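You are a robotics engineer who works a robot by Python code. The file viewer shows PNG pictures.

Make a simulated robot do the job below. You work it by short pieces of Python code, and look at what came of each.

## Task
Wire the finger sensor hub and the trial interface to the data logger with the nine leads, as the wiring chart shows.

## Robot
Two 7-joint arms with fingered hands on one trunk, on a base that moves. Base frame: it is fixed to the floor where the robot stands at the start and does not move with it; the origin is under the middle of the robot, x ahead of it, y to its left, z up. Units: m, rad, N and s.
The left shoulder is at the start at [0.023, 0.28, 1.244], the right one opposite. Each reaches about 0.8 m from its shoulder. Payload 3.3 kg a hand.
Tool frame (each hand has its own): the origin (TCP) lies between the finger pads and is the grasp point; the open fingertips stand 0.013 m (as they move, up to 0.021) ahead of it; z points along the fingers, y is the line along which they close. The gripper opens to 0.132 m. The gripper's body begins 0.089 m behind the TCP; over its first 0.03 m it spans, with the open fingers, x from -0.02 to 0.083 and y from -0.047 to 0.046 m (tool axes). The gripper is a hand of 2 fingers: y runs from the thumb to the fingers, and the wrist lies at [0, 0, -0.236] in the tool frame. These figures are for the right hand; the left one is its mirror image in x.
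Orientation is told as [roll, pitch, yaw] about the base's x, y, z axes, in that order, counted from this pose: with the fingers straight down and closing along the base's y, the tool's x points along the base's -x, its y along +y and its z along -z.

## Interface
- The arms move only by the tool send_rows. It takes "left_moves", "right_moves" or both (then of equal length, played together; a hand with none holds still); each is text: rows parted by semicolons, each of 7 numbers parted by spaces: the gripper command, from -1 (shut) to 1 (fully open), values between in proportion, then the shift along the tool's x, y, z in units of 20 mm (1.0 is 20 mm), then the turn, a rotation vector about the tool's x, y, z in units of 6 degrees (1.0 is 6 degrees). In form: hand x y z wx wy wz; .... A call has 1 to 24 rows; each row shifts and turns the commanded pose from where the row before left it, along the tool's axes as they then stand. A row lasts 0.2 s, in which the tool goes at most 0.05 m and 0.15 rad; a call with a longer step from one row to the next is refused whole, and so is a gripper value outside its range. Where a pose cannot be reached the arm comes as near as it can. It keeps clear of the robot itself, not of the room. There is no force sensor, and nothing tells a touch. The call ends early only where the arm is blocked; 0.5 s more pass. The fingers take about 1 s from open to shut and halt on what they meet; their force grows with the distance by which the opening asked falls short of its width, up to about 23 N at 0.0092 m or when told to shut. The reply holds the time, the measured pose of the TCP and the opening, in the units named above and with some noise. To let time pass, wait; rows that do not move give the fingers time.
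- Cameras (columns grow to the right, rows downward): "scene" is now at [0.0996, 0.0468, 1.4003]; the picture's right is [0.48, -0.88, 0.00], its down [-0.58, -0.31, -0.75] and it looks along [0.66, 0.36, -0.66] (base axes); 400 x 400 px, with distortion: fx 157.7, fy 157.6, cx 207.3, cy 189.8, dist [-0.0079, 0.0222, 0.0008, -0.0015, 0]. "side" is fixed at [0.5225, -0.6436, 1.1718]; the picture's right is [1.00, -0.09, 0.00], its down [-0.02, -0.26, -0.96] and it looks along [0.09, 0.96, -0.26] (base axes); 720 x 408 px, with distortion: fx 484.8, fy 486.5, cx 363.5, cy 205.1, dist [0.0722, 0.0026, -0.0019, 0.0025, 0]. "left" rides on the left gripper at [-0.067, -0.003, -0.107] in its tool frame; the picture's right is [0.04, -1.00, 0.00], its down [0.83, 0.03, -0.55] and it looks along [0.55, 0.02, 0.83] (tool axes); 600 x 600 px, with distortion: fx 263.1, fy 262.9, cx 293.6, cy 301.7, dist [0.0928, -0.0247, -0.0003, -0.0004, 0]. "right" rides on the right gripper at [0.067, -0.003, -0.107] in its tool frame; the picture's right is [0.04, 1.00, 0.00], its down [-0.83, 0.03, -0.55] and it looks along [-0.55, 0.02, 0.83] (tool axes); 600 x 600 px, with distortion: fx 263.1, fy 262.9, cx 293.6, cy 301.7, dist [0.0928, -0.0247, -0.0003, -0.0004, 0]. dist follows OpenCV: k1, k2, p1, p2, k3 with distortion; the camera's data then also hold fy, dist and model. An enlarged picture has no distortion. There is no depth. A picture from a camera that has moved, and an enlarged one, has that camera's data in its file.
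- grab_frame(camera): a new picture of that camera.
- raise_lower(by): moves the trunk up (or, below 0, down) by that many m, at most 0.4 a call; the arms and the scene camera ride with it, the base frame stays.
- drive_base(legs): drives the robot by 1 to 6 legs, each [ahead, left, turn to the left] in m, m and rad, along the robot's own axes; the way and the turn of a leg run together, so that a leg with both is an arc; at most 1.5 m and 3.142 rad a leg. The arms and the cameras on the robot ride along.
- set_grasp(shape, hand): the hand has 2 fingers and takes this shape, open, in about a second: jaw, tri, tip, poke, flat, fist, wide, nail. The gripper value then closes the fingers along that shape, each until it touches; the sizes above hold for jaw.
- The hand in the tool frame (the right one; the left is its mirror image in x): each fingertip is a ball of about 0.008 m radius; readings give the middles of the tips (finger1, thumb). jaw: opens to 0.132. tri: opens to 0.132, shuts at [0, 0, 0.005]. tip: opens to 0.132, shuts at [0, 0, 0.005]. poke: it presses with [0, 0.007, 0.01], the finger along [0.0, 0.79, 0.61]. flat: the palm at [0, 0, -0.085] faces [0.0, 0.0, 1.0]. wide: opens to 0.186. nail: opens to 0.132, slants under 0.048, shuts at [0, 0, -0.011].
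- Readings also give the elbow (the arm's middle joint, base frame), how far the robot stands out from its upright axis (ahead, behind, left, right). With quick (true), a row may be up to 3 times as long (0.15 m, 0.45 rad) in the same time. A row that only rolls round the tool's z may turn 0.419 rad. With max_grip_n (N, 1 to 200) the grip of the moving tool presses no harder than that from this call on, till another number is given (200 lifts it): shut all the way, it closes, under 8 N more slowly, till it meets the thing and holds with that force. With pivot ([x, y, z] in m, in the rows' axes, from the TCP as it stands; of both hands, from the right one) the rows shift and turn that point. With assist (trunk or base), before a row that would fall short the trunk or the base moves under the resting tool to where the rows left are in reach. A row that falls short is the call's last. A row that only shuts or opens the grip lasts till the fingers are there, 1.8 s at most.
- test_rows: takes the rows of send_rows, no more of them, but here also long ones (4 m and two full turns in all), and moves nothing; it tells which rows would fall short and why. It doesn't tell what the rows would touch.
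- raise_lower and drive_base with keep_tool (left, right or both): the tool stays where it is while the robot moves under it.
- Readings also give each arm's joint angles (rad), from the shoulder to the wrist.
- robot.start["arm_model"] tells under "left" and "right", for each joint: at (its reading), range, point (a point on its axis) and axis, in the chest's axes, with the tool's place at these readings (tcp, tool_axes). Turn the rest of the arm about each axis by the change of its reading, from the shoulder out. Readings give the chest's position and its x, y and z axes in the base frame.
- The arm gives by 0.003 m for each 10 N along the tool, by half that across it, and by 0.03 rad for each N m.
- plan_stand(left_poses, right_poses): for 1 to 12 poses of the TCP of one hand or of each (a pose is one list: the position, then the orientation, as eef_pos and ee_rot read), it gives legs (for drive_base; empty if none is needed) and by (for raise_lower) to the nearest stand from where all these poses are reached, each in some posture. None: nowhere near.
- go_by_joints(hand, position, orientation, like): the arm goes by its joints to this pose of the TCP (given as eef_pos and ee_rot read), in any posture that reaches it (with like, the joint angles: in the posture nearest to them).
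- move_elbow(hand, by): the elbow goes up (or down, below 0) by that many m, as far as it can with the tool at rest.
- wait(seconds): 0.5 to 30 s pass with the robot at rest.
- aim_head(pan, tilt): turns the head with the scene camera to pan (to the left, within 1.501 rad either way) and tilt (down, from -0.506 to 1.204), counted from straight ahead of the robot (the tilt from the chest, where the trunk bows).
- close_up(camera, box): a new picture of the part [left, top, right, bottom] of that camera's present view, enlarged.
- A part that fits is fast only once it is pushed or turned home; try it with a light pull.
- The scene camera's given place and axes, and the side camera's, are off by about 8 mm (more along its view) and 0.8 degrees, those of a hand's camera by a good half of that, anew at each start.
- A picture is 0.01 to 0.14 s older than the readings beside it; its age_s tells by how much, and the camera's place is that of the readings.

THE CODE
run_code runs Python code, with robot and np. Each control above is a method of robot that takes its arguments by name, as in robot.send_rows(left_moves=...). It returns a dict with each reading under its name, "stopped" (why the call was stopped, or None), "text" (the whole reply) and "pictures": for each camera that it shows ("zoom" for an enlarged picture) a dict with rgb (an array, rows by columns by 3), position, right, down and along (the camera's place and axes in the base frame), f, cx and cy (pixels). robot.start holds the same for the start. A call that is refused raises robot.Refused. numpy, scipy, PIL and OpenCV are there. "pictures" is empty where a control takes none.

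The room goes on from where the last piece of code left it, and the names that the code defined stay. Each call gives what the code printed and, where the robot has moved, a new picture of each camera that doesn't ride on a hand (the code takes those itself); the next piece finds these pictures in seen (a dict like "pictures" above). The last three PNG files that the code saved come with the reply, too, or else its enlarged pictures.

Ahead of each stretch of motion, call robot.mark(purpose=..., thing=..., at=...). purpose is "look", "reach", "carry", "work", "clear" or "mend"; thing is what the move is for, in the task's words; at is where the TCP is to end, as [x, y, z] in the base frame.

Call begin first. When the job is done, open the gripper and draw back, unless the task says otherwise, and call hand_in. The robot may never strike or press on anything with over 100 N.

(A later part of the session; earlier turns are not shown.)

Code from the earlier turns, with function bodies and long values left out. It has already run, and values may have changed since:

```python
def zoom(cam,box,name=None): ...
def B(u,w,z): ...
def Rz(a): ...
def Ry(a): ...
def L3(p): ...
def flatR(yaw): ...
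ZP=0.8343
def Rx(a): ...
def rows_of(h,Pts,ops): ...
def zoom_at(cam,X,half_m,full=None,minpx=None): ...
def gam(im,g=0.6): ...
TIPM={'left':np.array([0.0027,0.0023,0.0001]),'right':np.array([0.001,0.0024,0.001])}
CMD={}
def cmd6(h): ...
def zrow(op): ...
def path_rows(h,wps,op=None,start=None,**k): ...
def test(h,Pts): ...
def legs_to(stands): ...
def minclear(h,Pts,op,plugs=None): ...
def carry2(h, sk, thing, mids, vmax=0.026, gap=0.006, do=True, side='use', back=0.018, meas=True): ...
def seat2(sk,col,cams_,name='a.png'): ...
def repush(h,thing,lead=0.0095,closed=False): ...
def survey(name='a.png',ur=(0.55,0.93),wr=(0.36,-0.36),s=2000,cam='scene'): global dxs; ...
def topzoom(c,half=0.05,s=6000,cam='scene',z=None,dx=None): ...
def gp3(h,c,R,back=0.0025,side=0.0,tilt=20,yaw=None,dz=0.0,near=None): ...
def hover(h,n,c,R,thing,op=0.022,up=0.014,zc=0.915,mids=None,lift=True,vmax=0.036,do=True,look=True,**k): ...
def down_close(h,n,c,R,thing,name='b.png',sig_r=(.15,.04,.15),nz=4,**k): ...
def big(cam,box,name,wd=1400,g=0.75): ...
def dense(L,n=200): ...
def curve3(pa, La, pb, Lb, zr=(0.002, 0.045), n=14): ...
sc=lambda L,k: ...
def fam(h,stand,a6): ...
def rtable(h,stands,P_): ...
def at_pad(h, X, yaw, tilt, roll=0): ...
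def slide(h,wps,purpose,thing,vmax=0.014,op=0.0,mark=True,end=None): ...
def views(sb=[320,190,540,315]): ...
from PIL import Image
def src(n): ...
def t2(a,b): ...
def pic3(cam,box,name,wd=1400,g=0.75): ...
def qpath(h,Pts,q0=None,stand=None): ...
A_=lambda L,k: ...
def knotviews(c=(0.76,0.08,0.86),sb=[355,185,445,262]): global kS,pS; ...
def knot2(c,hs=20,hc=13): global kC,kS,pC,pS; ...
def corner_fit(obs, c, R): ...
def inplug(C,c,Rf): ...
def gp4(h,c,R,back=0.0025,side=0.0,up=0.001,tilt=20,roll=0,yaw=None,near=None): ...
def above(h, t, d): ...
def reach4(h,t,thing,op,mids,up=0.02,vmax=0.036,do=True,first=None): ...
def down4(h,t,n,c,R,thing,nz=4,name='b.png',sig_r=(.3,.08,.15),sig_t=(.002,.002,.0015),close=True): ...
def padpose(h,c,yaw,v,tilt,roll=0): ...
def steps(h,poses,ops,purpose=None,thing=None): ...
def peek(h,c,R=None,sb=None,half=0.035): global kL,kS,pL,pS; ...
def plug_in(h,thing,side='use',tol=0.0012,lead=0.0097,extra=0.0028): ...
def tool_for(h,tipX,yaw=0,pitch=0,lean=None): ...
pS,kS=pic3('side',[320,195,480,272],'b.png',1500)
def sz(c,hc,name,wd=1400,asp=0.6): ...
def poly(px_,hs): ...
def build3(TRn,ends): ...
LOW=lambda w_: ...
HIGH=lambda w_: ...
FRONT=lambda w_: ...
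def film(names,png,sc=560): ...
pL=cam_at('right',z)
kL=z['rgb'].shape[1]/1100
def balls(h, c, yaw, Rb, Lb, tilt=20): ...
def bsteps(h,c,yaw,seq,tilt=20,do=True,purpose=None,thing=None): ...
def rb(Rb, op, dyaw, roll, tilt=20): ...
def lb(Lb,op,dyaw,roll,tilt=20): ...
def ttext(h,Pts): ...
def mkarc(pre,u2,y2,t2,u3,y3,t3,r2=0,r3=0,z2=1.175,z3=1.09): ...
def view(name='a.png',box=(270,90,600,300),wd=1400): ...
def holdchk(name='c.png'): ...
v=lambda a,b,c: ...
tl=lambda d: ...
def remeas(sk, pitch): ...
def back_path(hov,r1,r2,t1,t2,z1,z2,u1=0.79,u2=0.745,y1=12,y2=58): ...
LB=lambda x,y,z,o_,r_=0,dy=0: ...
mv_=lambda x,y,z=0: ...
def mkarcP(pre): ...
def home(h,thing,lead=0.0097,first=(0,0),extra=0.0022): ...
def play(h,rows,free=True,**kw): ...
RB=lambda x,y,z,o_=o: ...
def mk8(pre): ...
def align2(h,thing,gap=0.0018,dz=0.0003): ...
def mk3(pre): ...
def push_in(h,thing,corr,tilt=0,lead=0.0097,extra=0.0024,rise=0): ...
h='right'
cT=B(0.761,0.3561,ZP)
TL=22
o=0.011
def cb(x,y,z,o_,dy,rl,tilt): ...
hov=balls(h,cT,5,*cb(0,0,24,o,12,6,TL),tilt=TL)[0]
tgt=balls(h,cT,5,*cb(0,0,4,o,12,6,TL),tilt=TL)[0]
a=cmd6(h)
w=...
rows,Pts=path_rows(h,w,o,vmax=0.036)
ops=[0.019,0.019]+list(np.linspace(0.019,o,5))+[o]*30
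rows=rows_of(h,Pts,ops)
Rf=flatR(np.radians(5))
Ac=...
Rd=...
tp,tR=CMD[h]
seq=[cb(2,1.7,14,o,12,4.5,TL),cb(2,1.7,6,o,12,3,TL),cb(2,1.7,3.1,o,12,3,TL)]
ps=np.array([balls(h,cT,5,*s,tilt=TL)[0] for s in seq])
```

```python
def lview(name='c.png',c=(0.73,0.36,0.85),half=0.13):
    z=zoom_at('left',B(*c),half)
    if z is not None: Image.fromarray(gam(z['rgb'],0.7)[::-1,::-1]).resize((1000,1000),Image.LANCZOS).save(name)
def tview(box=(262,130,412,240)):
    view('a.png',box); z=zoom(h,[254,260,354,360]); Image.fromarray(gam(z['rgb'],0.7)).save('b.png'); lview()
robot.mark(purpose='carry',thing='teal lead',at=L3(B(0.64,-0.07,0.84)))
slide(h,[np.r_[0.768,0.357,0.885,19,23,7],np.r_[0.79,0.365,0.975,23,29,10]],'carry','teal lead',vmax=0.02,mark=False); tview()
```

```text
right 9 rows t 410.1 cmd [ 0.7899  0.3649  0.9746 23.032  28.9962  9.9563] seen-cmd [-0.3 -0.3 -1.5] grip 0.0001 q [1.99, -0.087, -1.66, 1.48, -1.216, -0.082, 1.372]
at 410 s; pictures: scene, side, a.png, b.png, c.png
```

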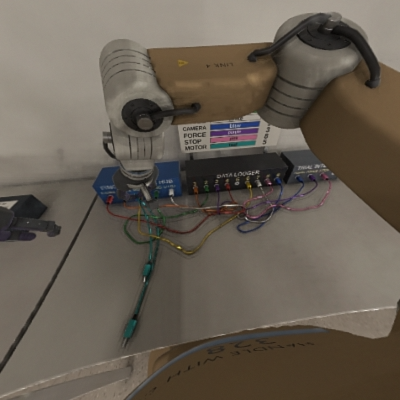

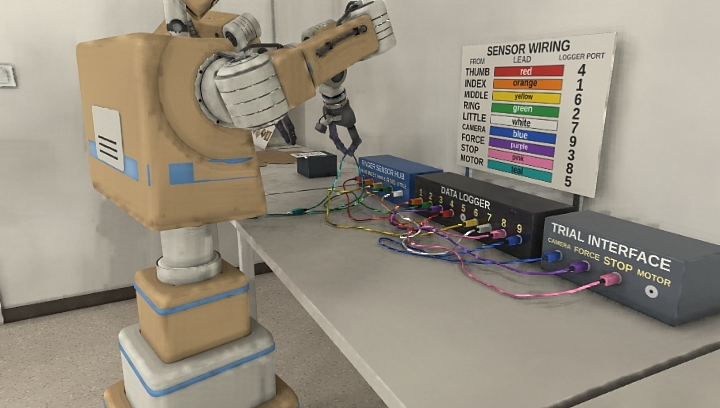

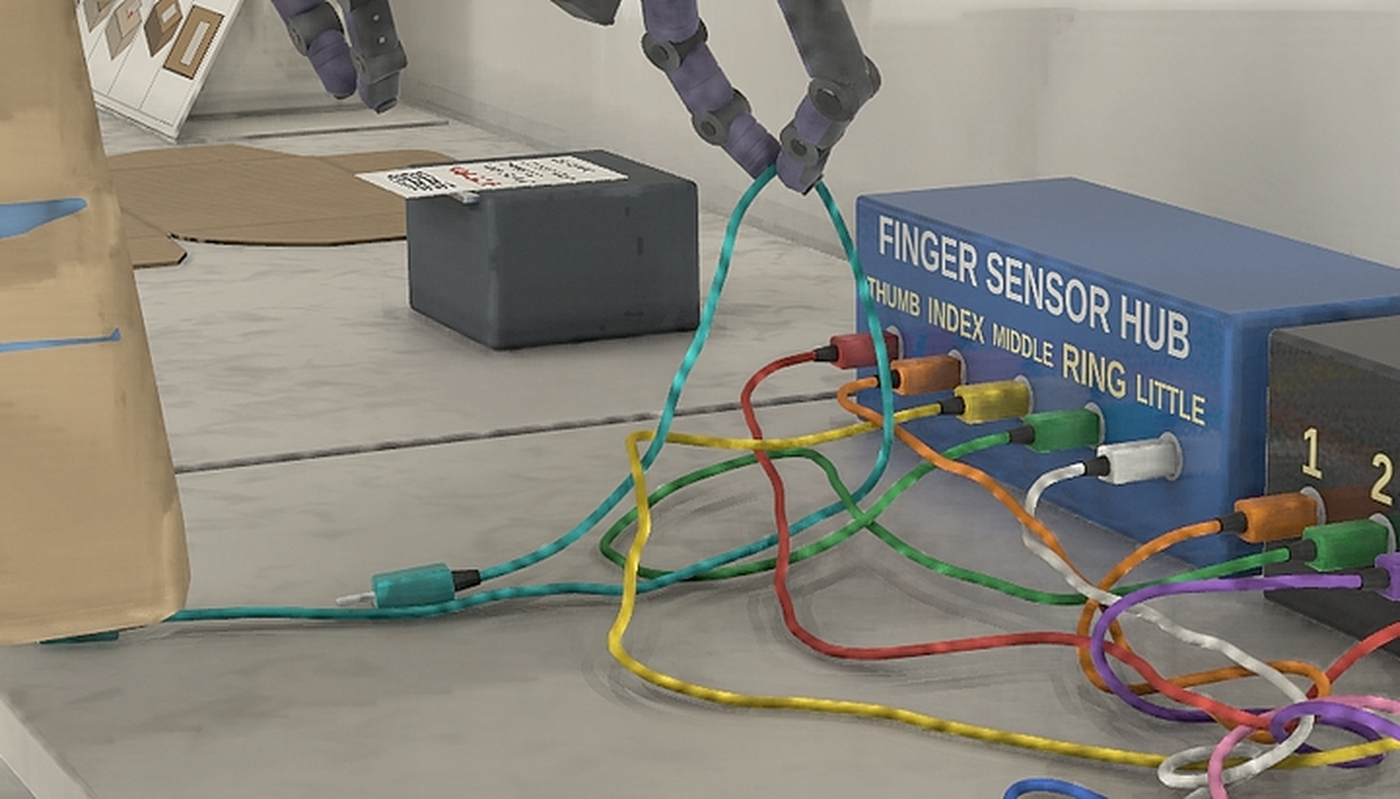

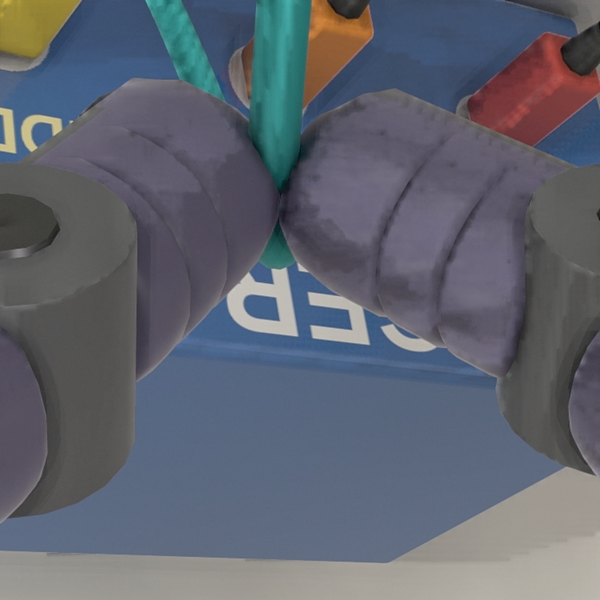

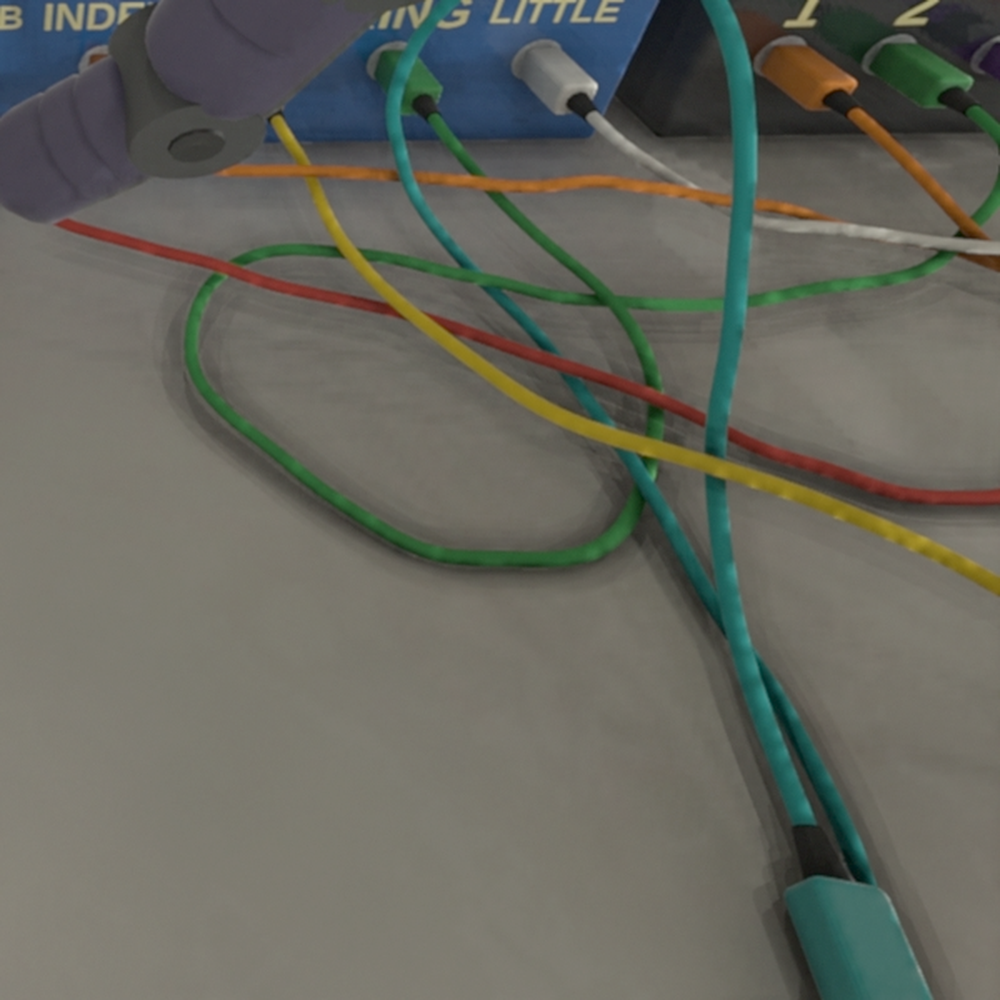

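```python
slide(h,[np.r_[0.815,0.372,1.04,26,34,10],np.r_[0.83,0.375,1.095,29,39,10]],'carry','teal lead',vmax=0.018,mark=False); tview((262,100,432,240))
```

```text
right 9 rows t 412.8 cmd [ 0.83    0.3749  1.0948 28.9195 38.9428  9.9823] seen-cmd [ 0.1 -0.2 -0.6] grip 0.0001 q [2.168, -0.035, -1.578, 1.34, -1.206, 0.01, 1.126]
at 415 s; pictures: scene, side, a.png, b.png, c.png
```

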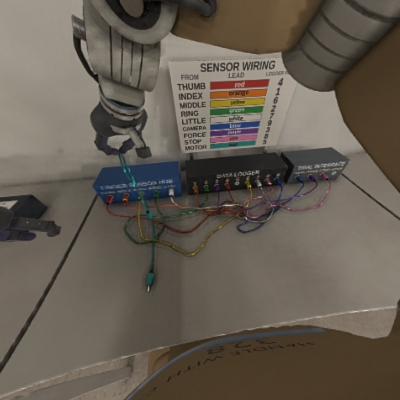

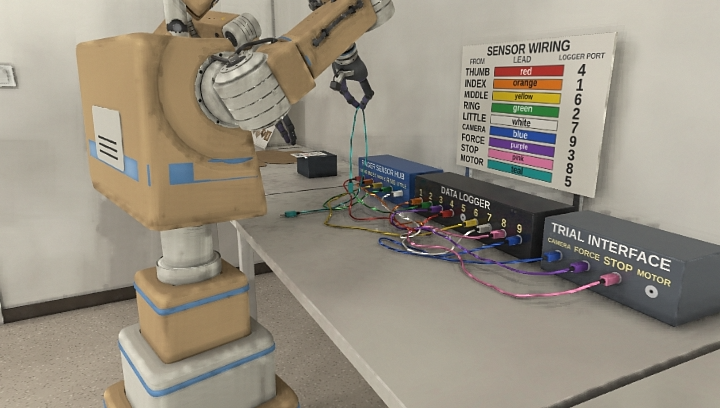

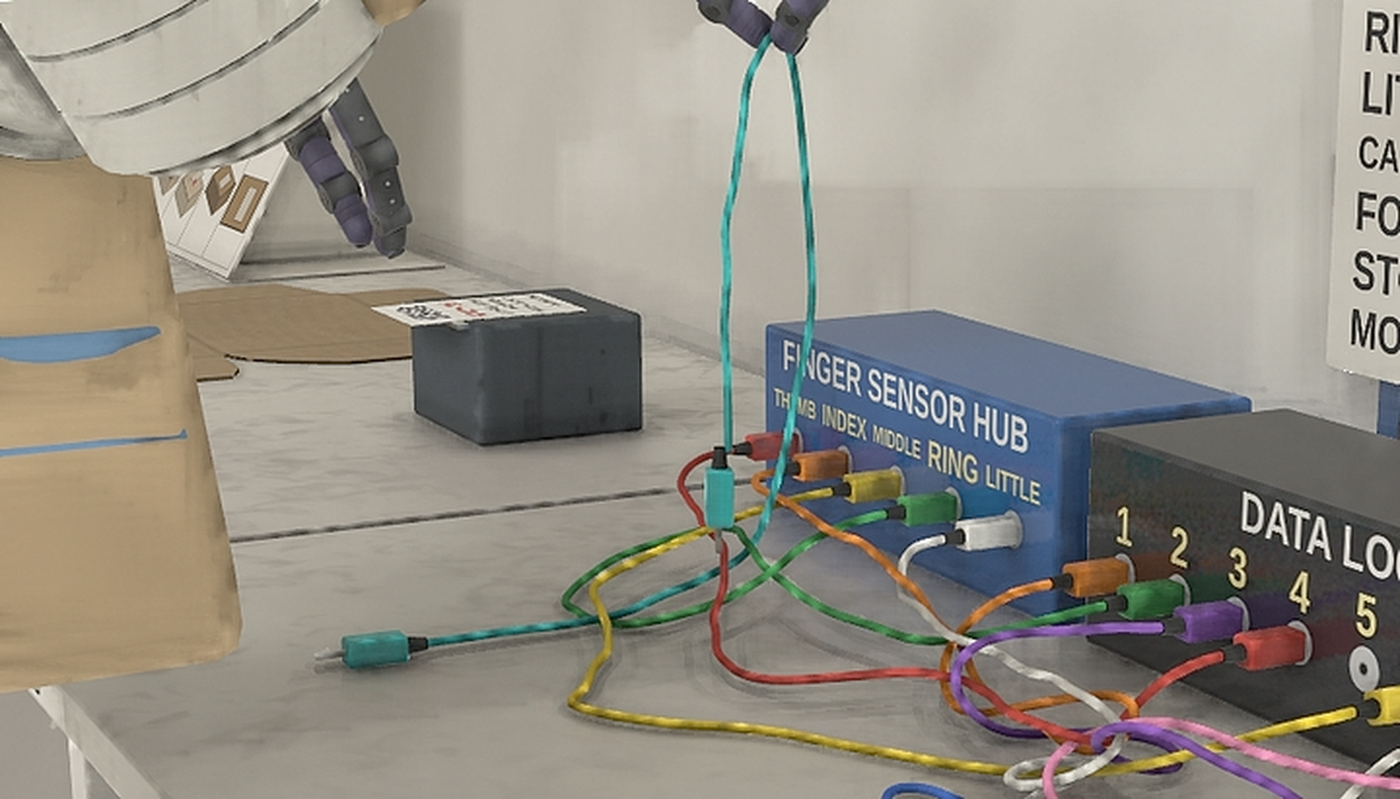

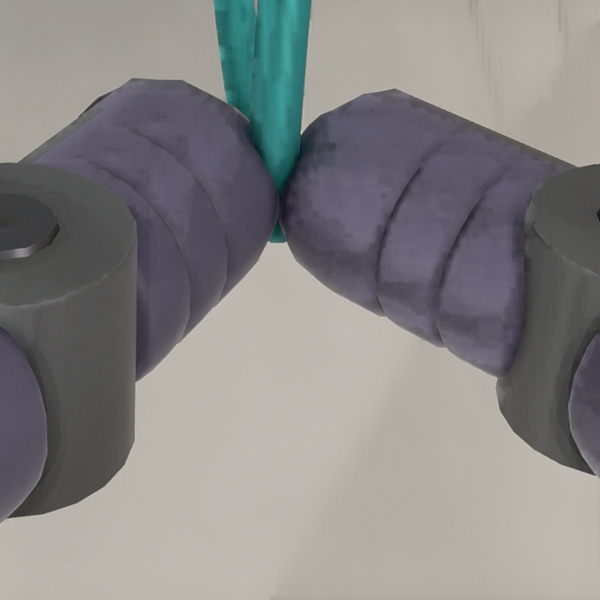

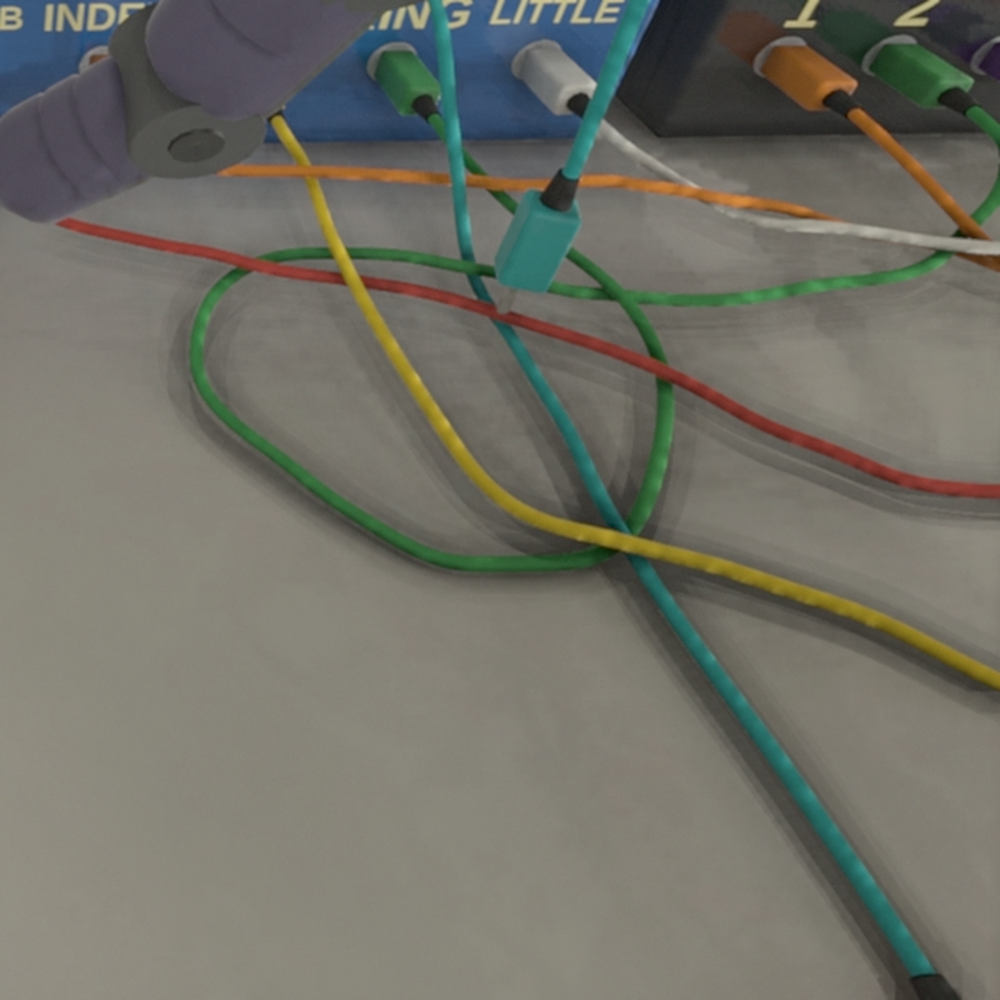

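```python
slide(h,[np.r_[0.84,0.376,1.17,32,45,9],np.r_[0.845,0.376,1.245,36,50,8]],'carry','teal lead',vmax=0.019,mark=False); tview((282,130,412,235))
```

```text
right 10 rows t 417.3 cmd [ 0.8448  0.376   1.2453 35.884  49.9717  8.0846] seen-cmd [-0.7  0.1  1.1] grip 0.0001 q [2.41, -0.031, -1.555, 1.075, -1.18, 0.197, 0.857]
at 418 s; pictures: scene, side, a.png, b.png, c.png
```

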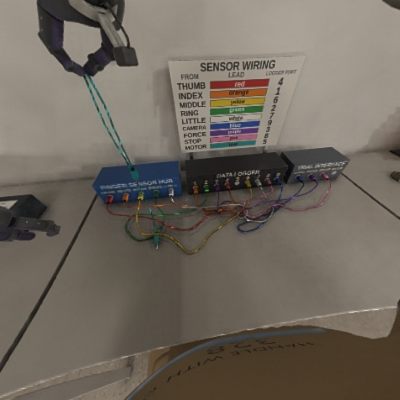

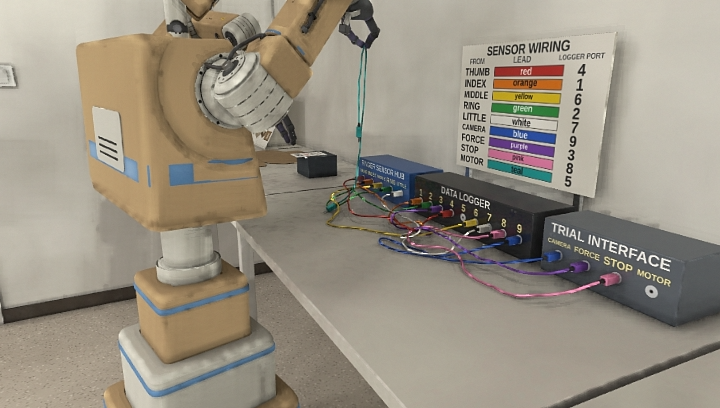

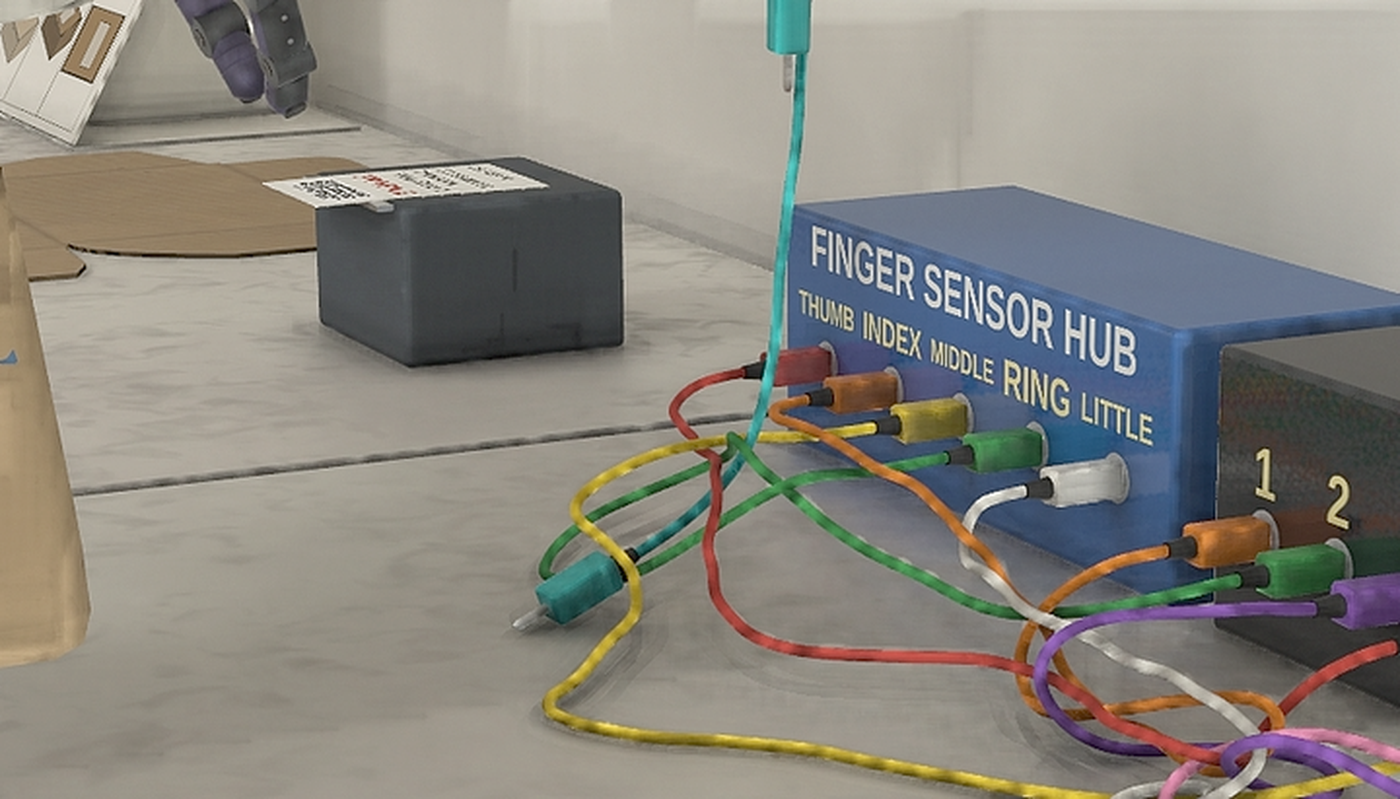

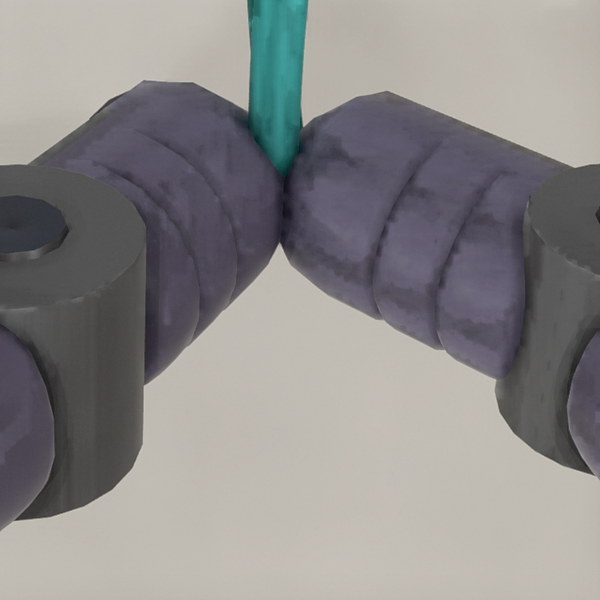

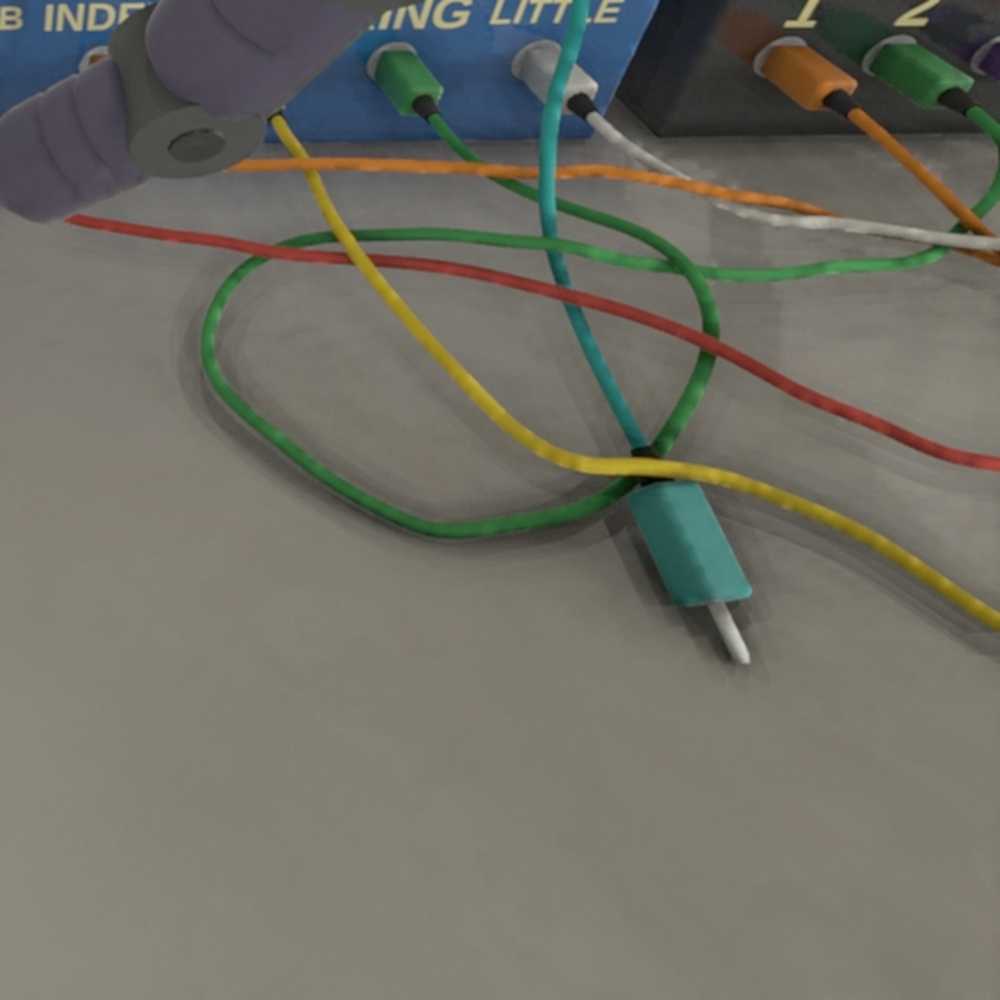

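```python
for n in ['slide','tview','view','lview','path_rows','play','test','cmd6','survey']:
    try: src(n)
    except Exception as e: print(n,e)
print(cmd6('right') if True else '')
```

```text
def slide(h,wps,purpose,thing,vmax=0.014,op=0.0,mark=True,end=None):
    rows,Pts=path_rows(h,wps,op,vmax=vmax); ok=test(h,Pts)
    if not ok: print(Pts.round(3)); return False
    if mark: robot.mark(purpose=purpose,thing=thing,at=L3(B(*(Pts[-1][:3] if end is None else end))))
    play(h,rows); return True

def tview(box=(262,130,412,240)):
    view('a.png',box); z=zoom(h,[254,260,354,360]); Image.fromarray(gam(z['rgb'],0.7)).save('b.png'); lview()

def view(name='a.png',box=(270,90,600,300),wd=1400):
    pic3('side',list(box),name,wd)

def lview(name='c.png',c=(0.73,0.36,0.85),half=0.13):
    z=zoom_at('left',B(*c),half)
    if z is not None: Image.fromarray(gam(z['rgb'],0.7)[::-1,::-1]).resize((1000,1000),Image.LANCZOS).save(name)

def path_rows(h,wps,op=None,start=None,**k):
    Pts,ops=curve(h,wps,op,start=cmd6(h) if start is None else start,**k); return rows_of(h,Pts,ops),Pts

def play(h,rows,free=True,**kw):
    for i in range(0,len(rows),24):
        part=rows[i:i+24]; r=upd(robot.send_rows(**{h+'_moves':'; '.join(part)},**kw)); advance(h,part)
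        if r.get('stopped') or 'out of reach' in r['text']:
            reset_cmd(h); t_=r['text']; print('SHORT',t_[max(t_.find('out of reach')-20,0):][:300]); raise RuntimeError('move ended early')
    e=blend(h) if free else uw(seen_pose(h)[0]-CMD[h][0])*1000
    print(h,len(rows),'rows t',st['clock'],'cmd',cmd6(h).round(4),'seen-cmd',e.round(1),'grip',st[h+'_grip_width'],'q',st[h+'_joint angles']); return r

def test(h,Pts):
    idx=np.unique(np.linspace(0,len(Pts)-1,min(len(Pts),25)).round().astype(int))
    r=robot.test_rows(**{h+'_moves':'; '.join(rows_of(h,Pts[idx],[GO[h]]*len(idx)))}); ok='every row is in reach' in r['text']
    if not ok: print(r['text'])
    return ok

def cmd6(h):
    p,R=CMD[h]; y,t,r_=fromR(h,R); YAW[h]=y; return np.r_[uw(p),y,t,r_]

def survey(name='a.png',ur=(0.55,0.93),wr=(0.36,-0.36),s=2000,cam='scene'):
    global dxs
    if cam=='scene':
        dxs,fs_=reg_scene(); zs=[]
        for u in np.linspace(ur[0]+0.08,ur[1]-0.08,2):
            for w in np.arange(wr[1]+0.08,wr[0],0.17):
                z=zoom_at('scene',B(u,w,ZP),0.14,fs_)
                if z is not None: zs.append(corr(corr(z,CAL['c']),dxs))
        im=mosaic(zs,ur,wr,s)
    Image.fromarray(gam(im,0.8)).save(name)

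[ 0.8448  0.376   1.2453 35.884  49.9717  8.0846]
at 418 s; pictures: none, as the robot has not moved
```

```python
tview((230,20,480,260))
```

```text
at 418 s; pictures: a.png, b.png, c.png
```

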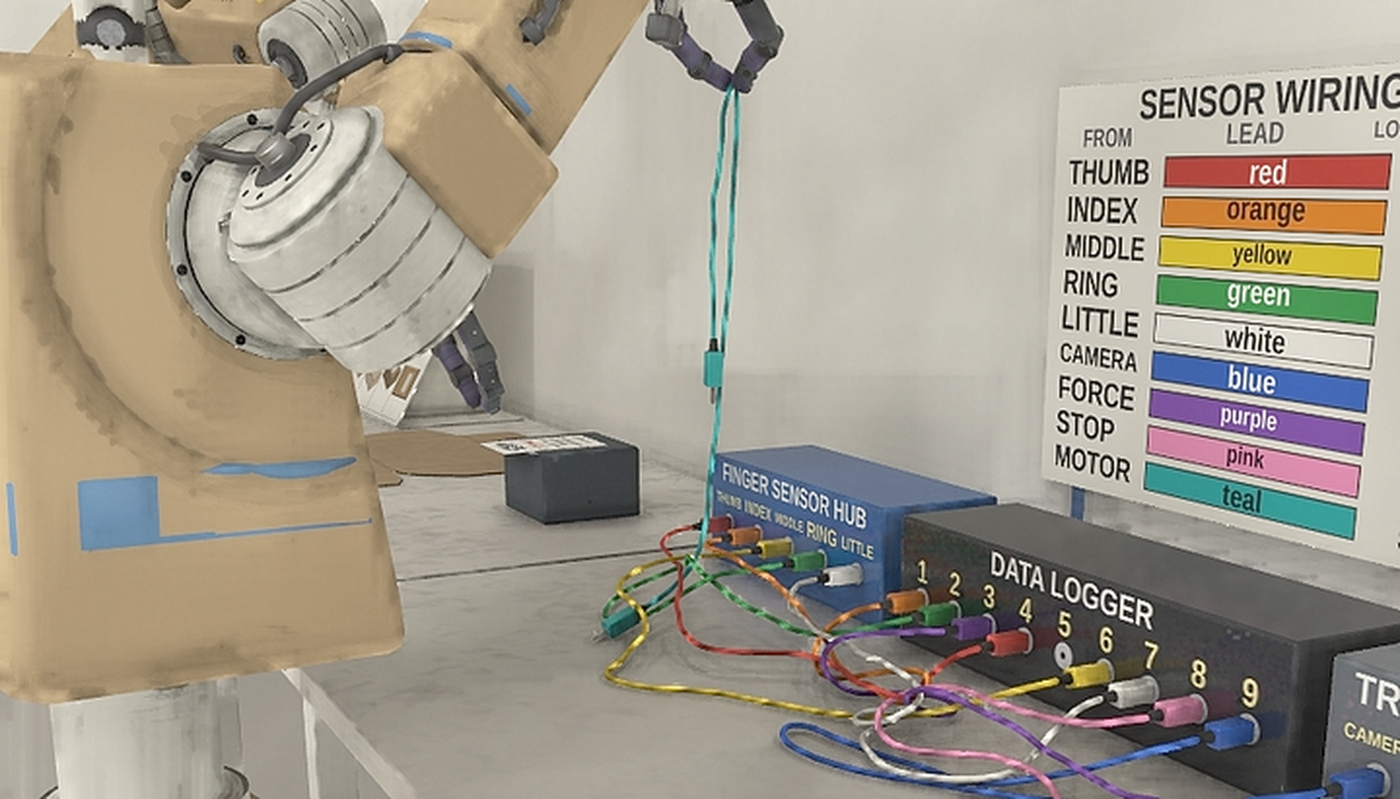

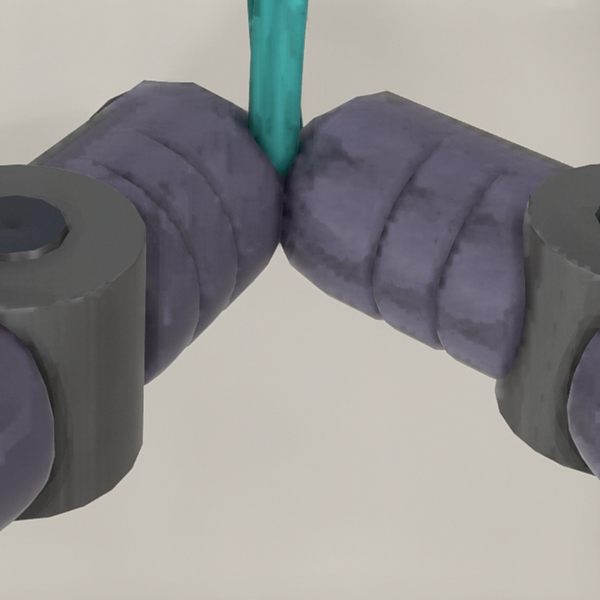

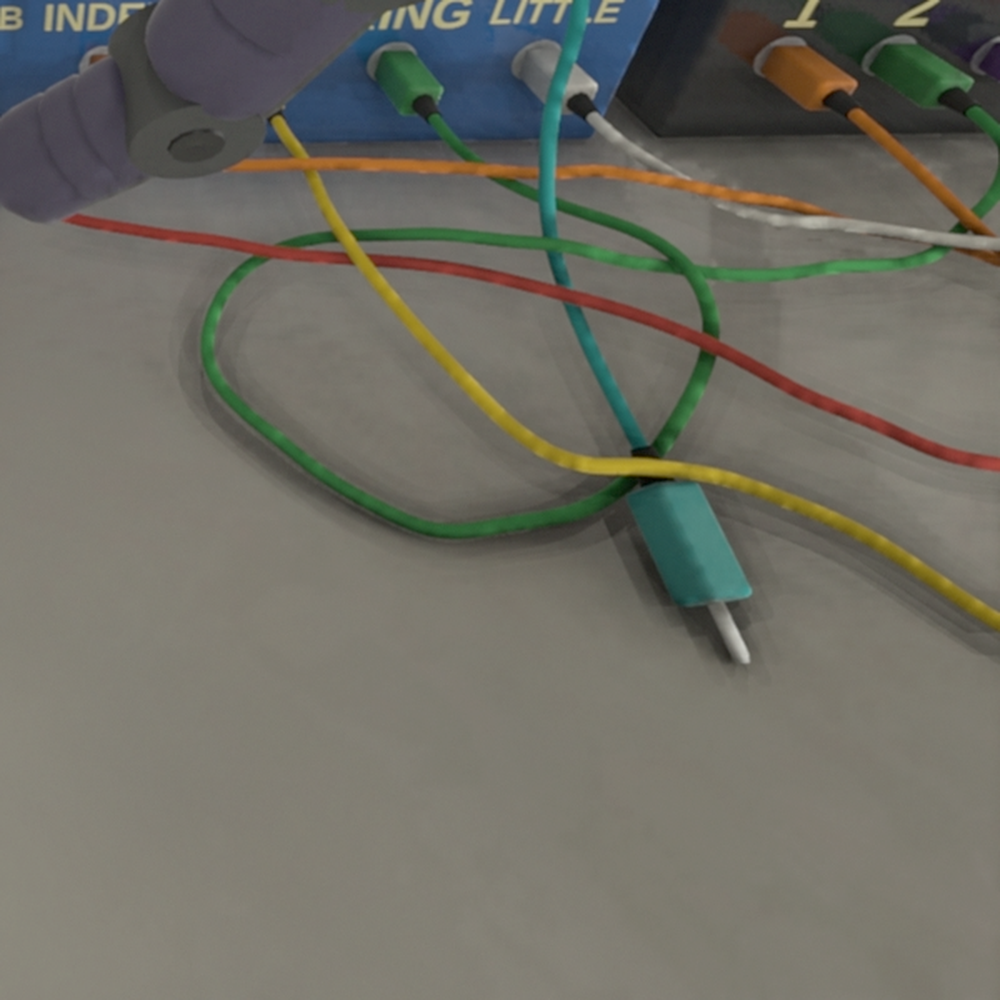

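```python
robot.mark(purpose='carry',thing='teal lead',at=L3(B(0.64,-0.07,0.84)))
slide(h,[(0.843,0.376,1.295,39,58,7)],'carry','teal lead',vmax=0.018,mark=False)
tview((230,20,480,260))
```

```text
right 4 rows t 419.7 cmd [ 0.8427  0.3762  1.2948 39.0112 58.0345  6.972 ] seen-cmd [-0.9  0.7 -0.8] grip 0.0001 q [2.449, 0.026, -1.511, 1.134, -1.126, 0.124, 0.831]
at 420 s; pictures: scene, side, a.png, b.png, c.png
```

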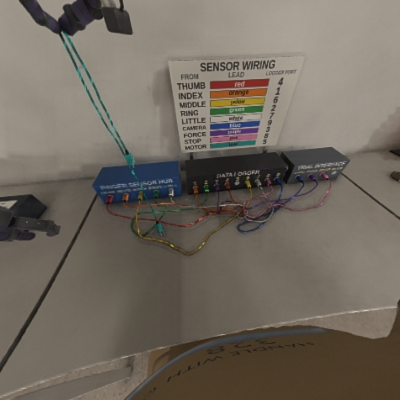

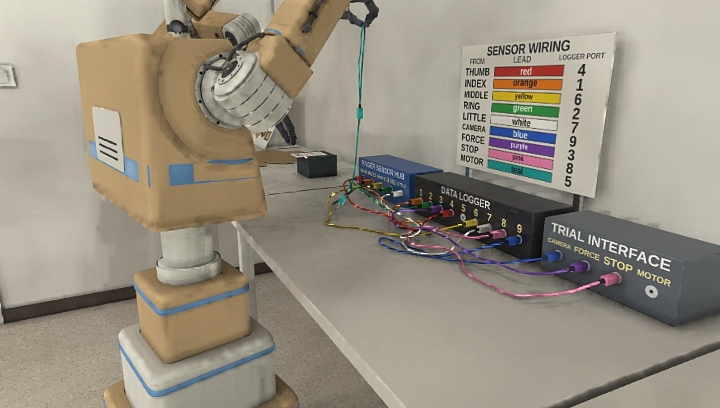

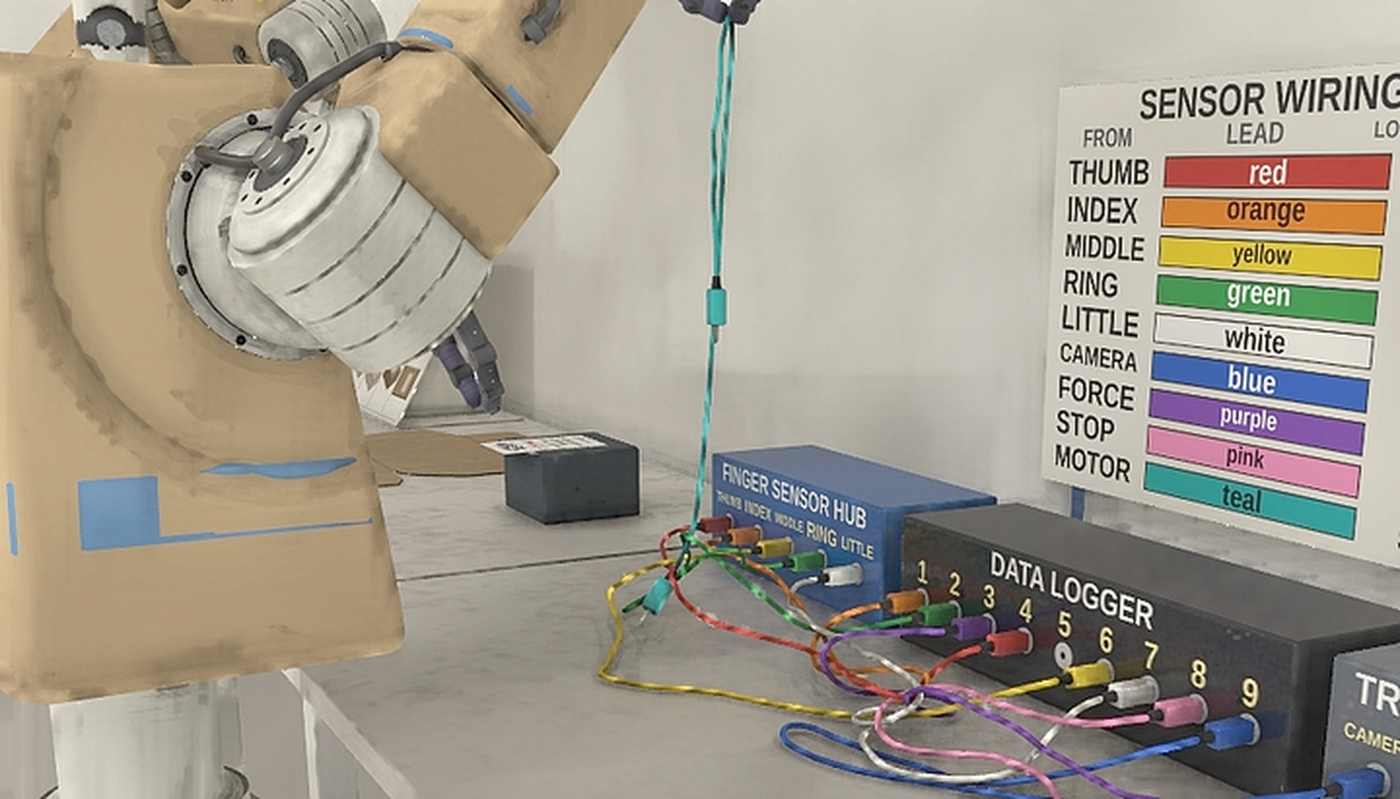

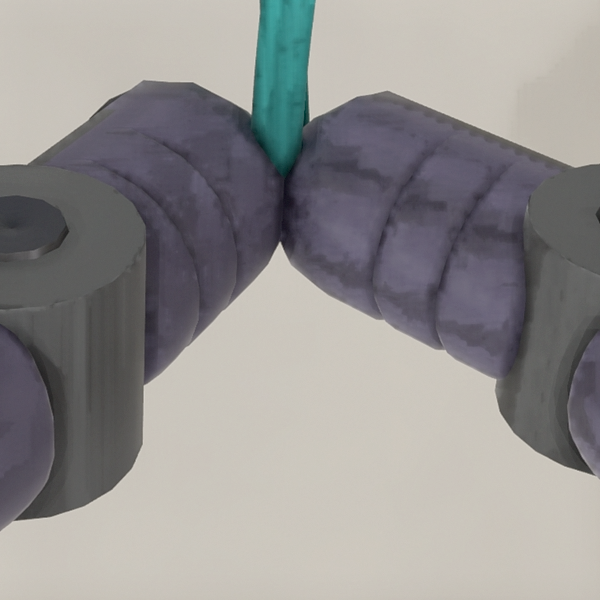

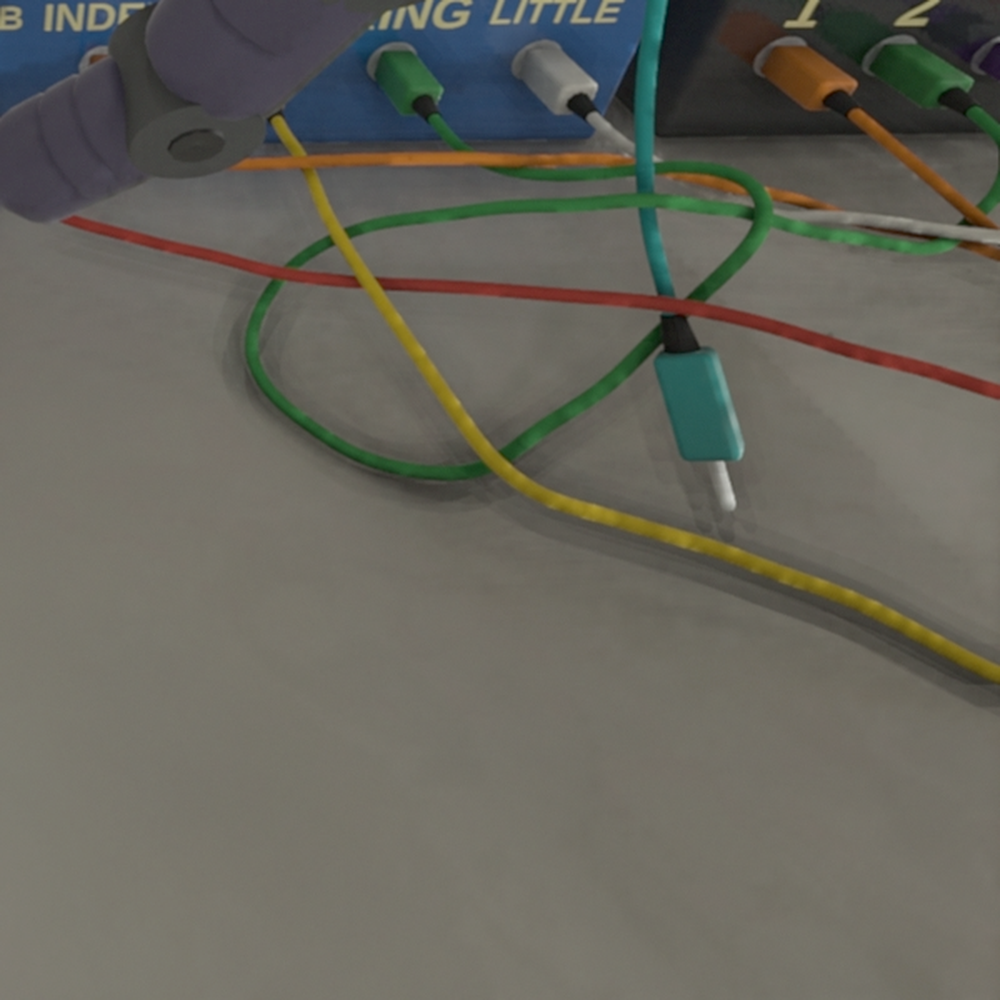

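```python
view('a.png',(315,160,405,220)); lview('c.png',(0.78,0.35,0.88),0.07)
z=zoom_at('scene',B(0.78,0.35,0.88),0.09); Image.fromarray(gam(z['rgb'],0.7)).resize((900,900),Image.LANCZOS).save('b.png')
```

```text
at 420 s; pictures: a.png, c.png, b.png
```

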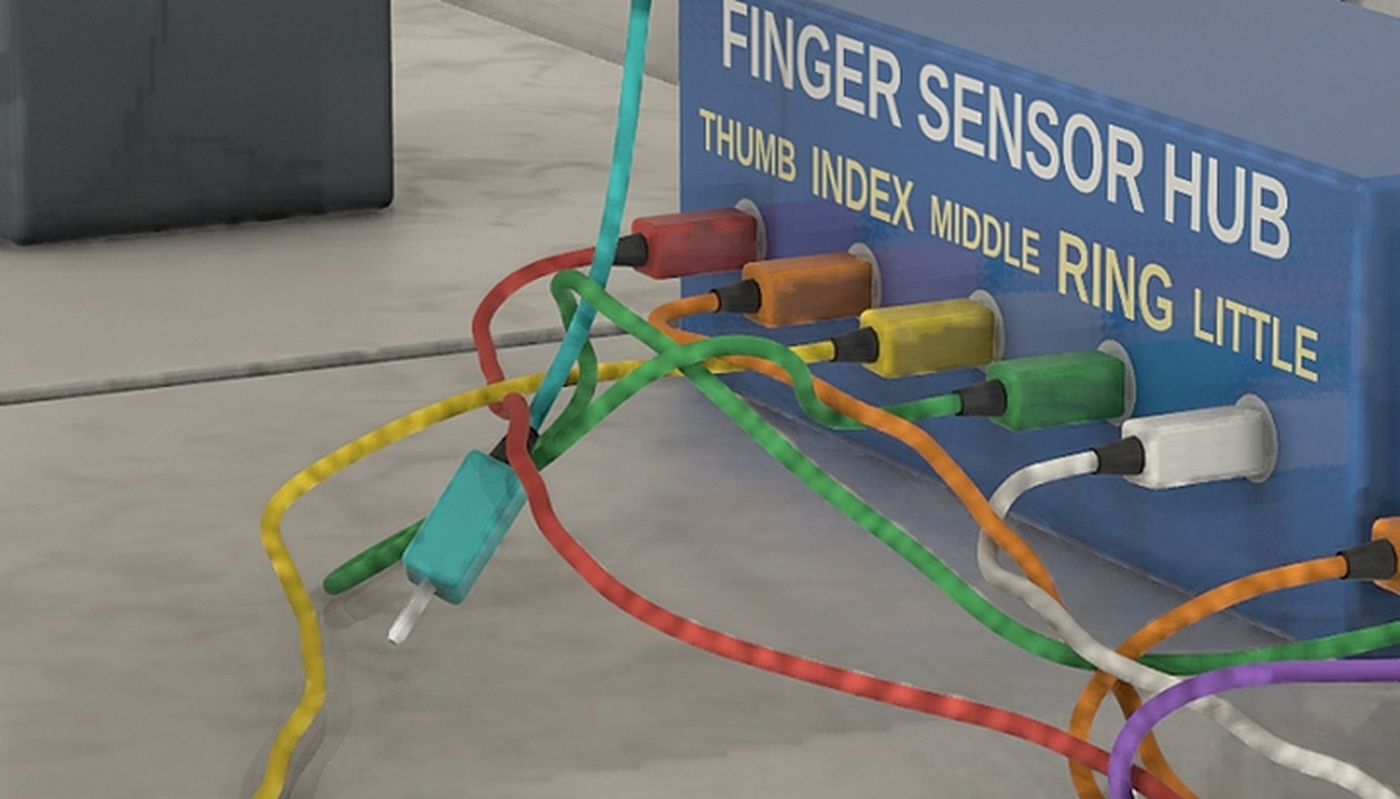

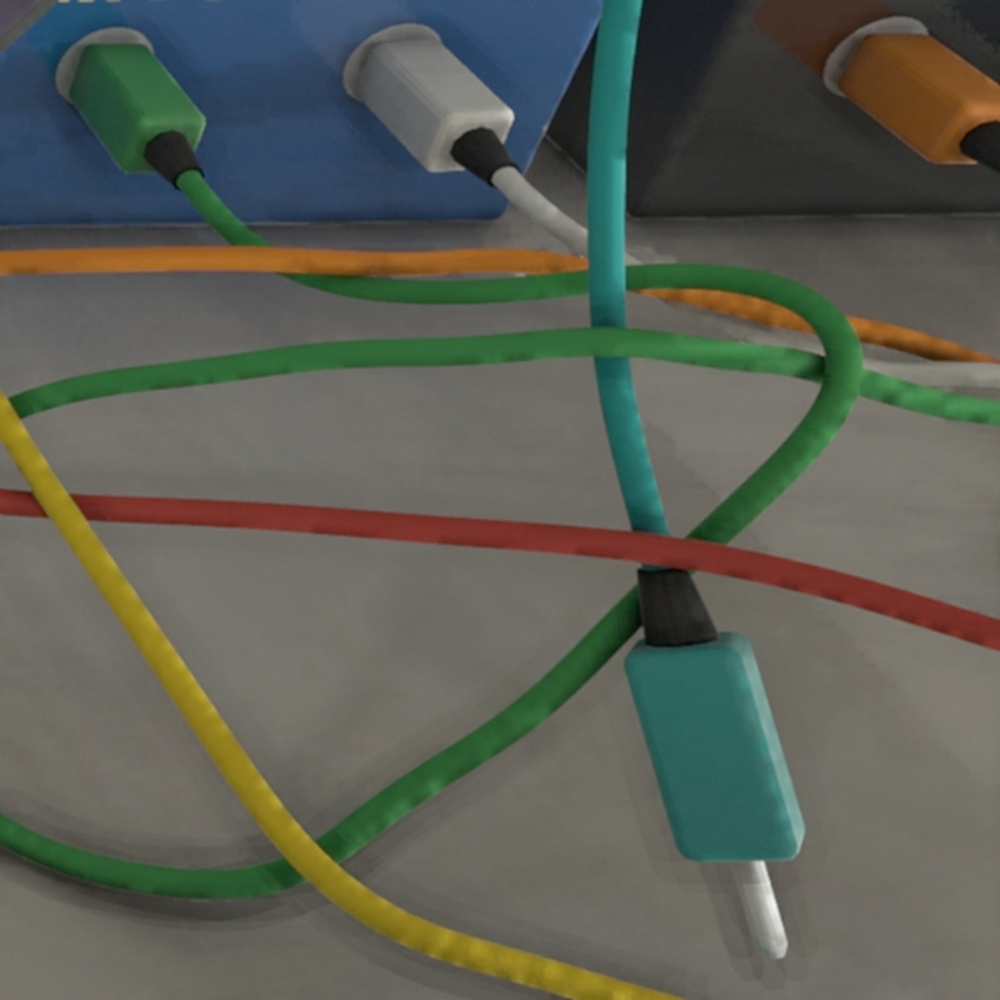

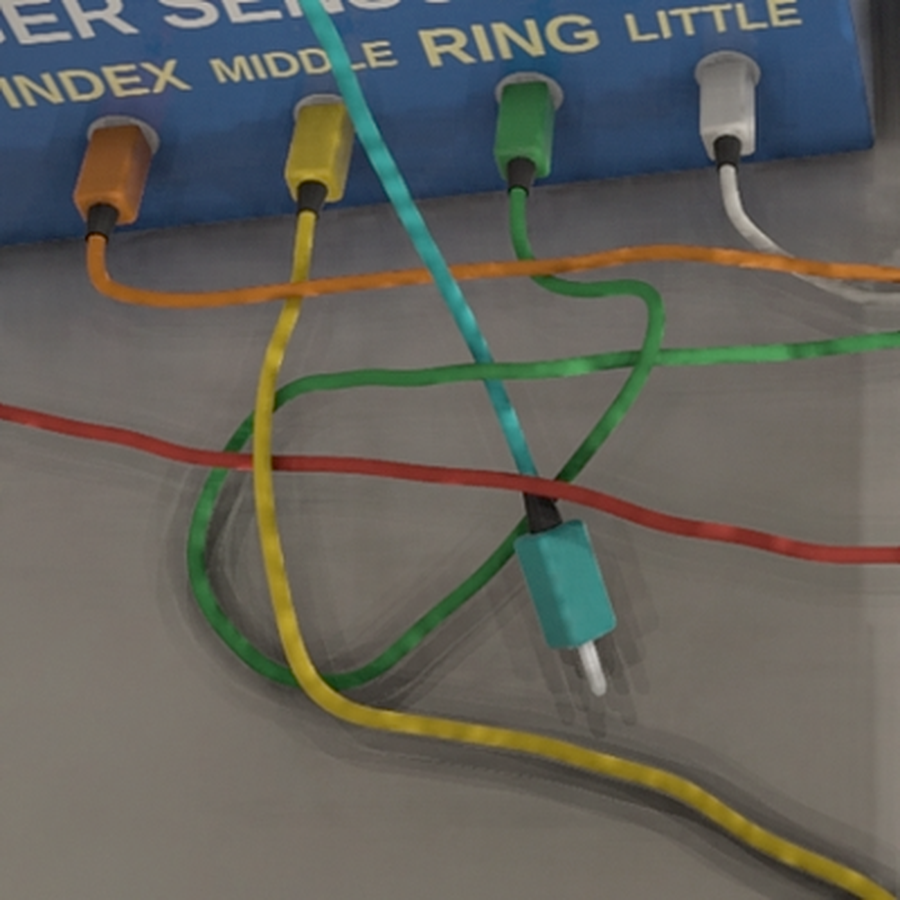

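```python
slide(h,[(0.846,0.376,1.345,42,66,6)],'carry','teal lead',vmax=0.018,mark=False)
view('a.png',(305,130,415,225)); lview('c.png',(0.79,0.35,0.90),0.10)
z=zoom(h,[254,260,354,360]); Image.fromarray(gam(z['rgb'],0.7)).save('b.png')
```

```text
right 4 rows t 421.1 cmd [ 0.8457  0.3756  1.3452 42.0607 65.9657  5.9529] seen-cmd [-1.  -1.2  0.5] grip 0.0001 q [2.491, 0.077, -1.522, 1.148, -1.023, 0.105, 0.794]
at 424 s; pictures: scene, side, a.png, c.png, b.png
```

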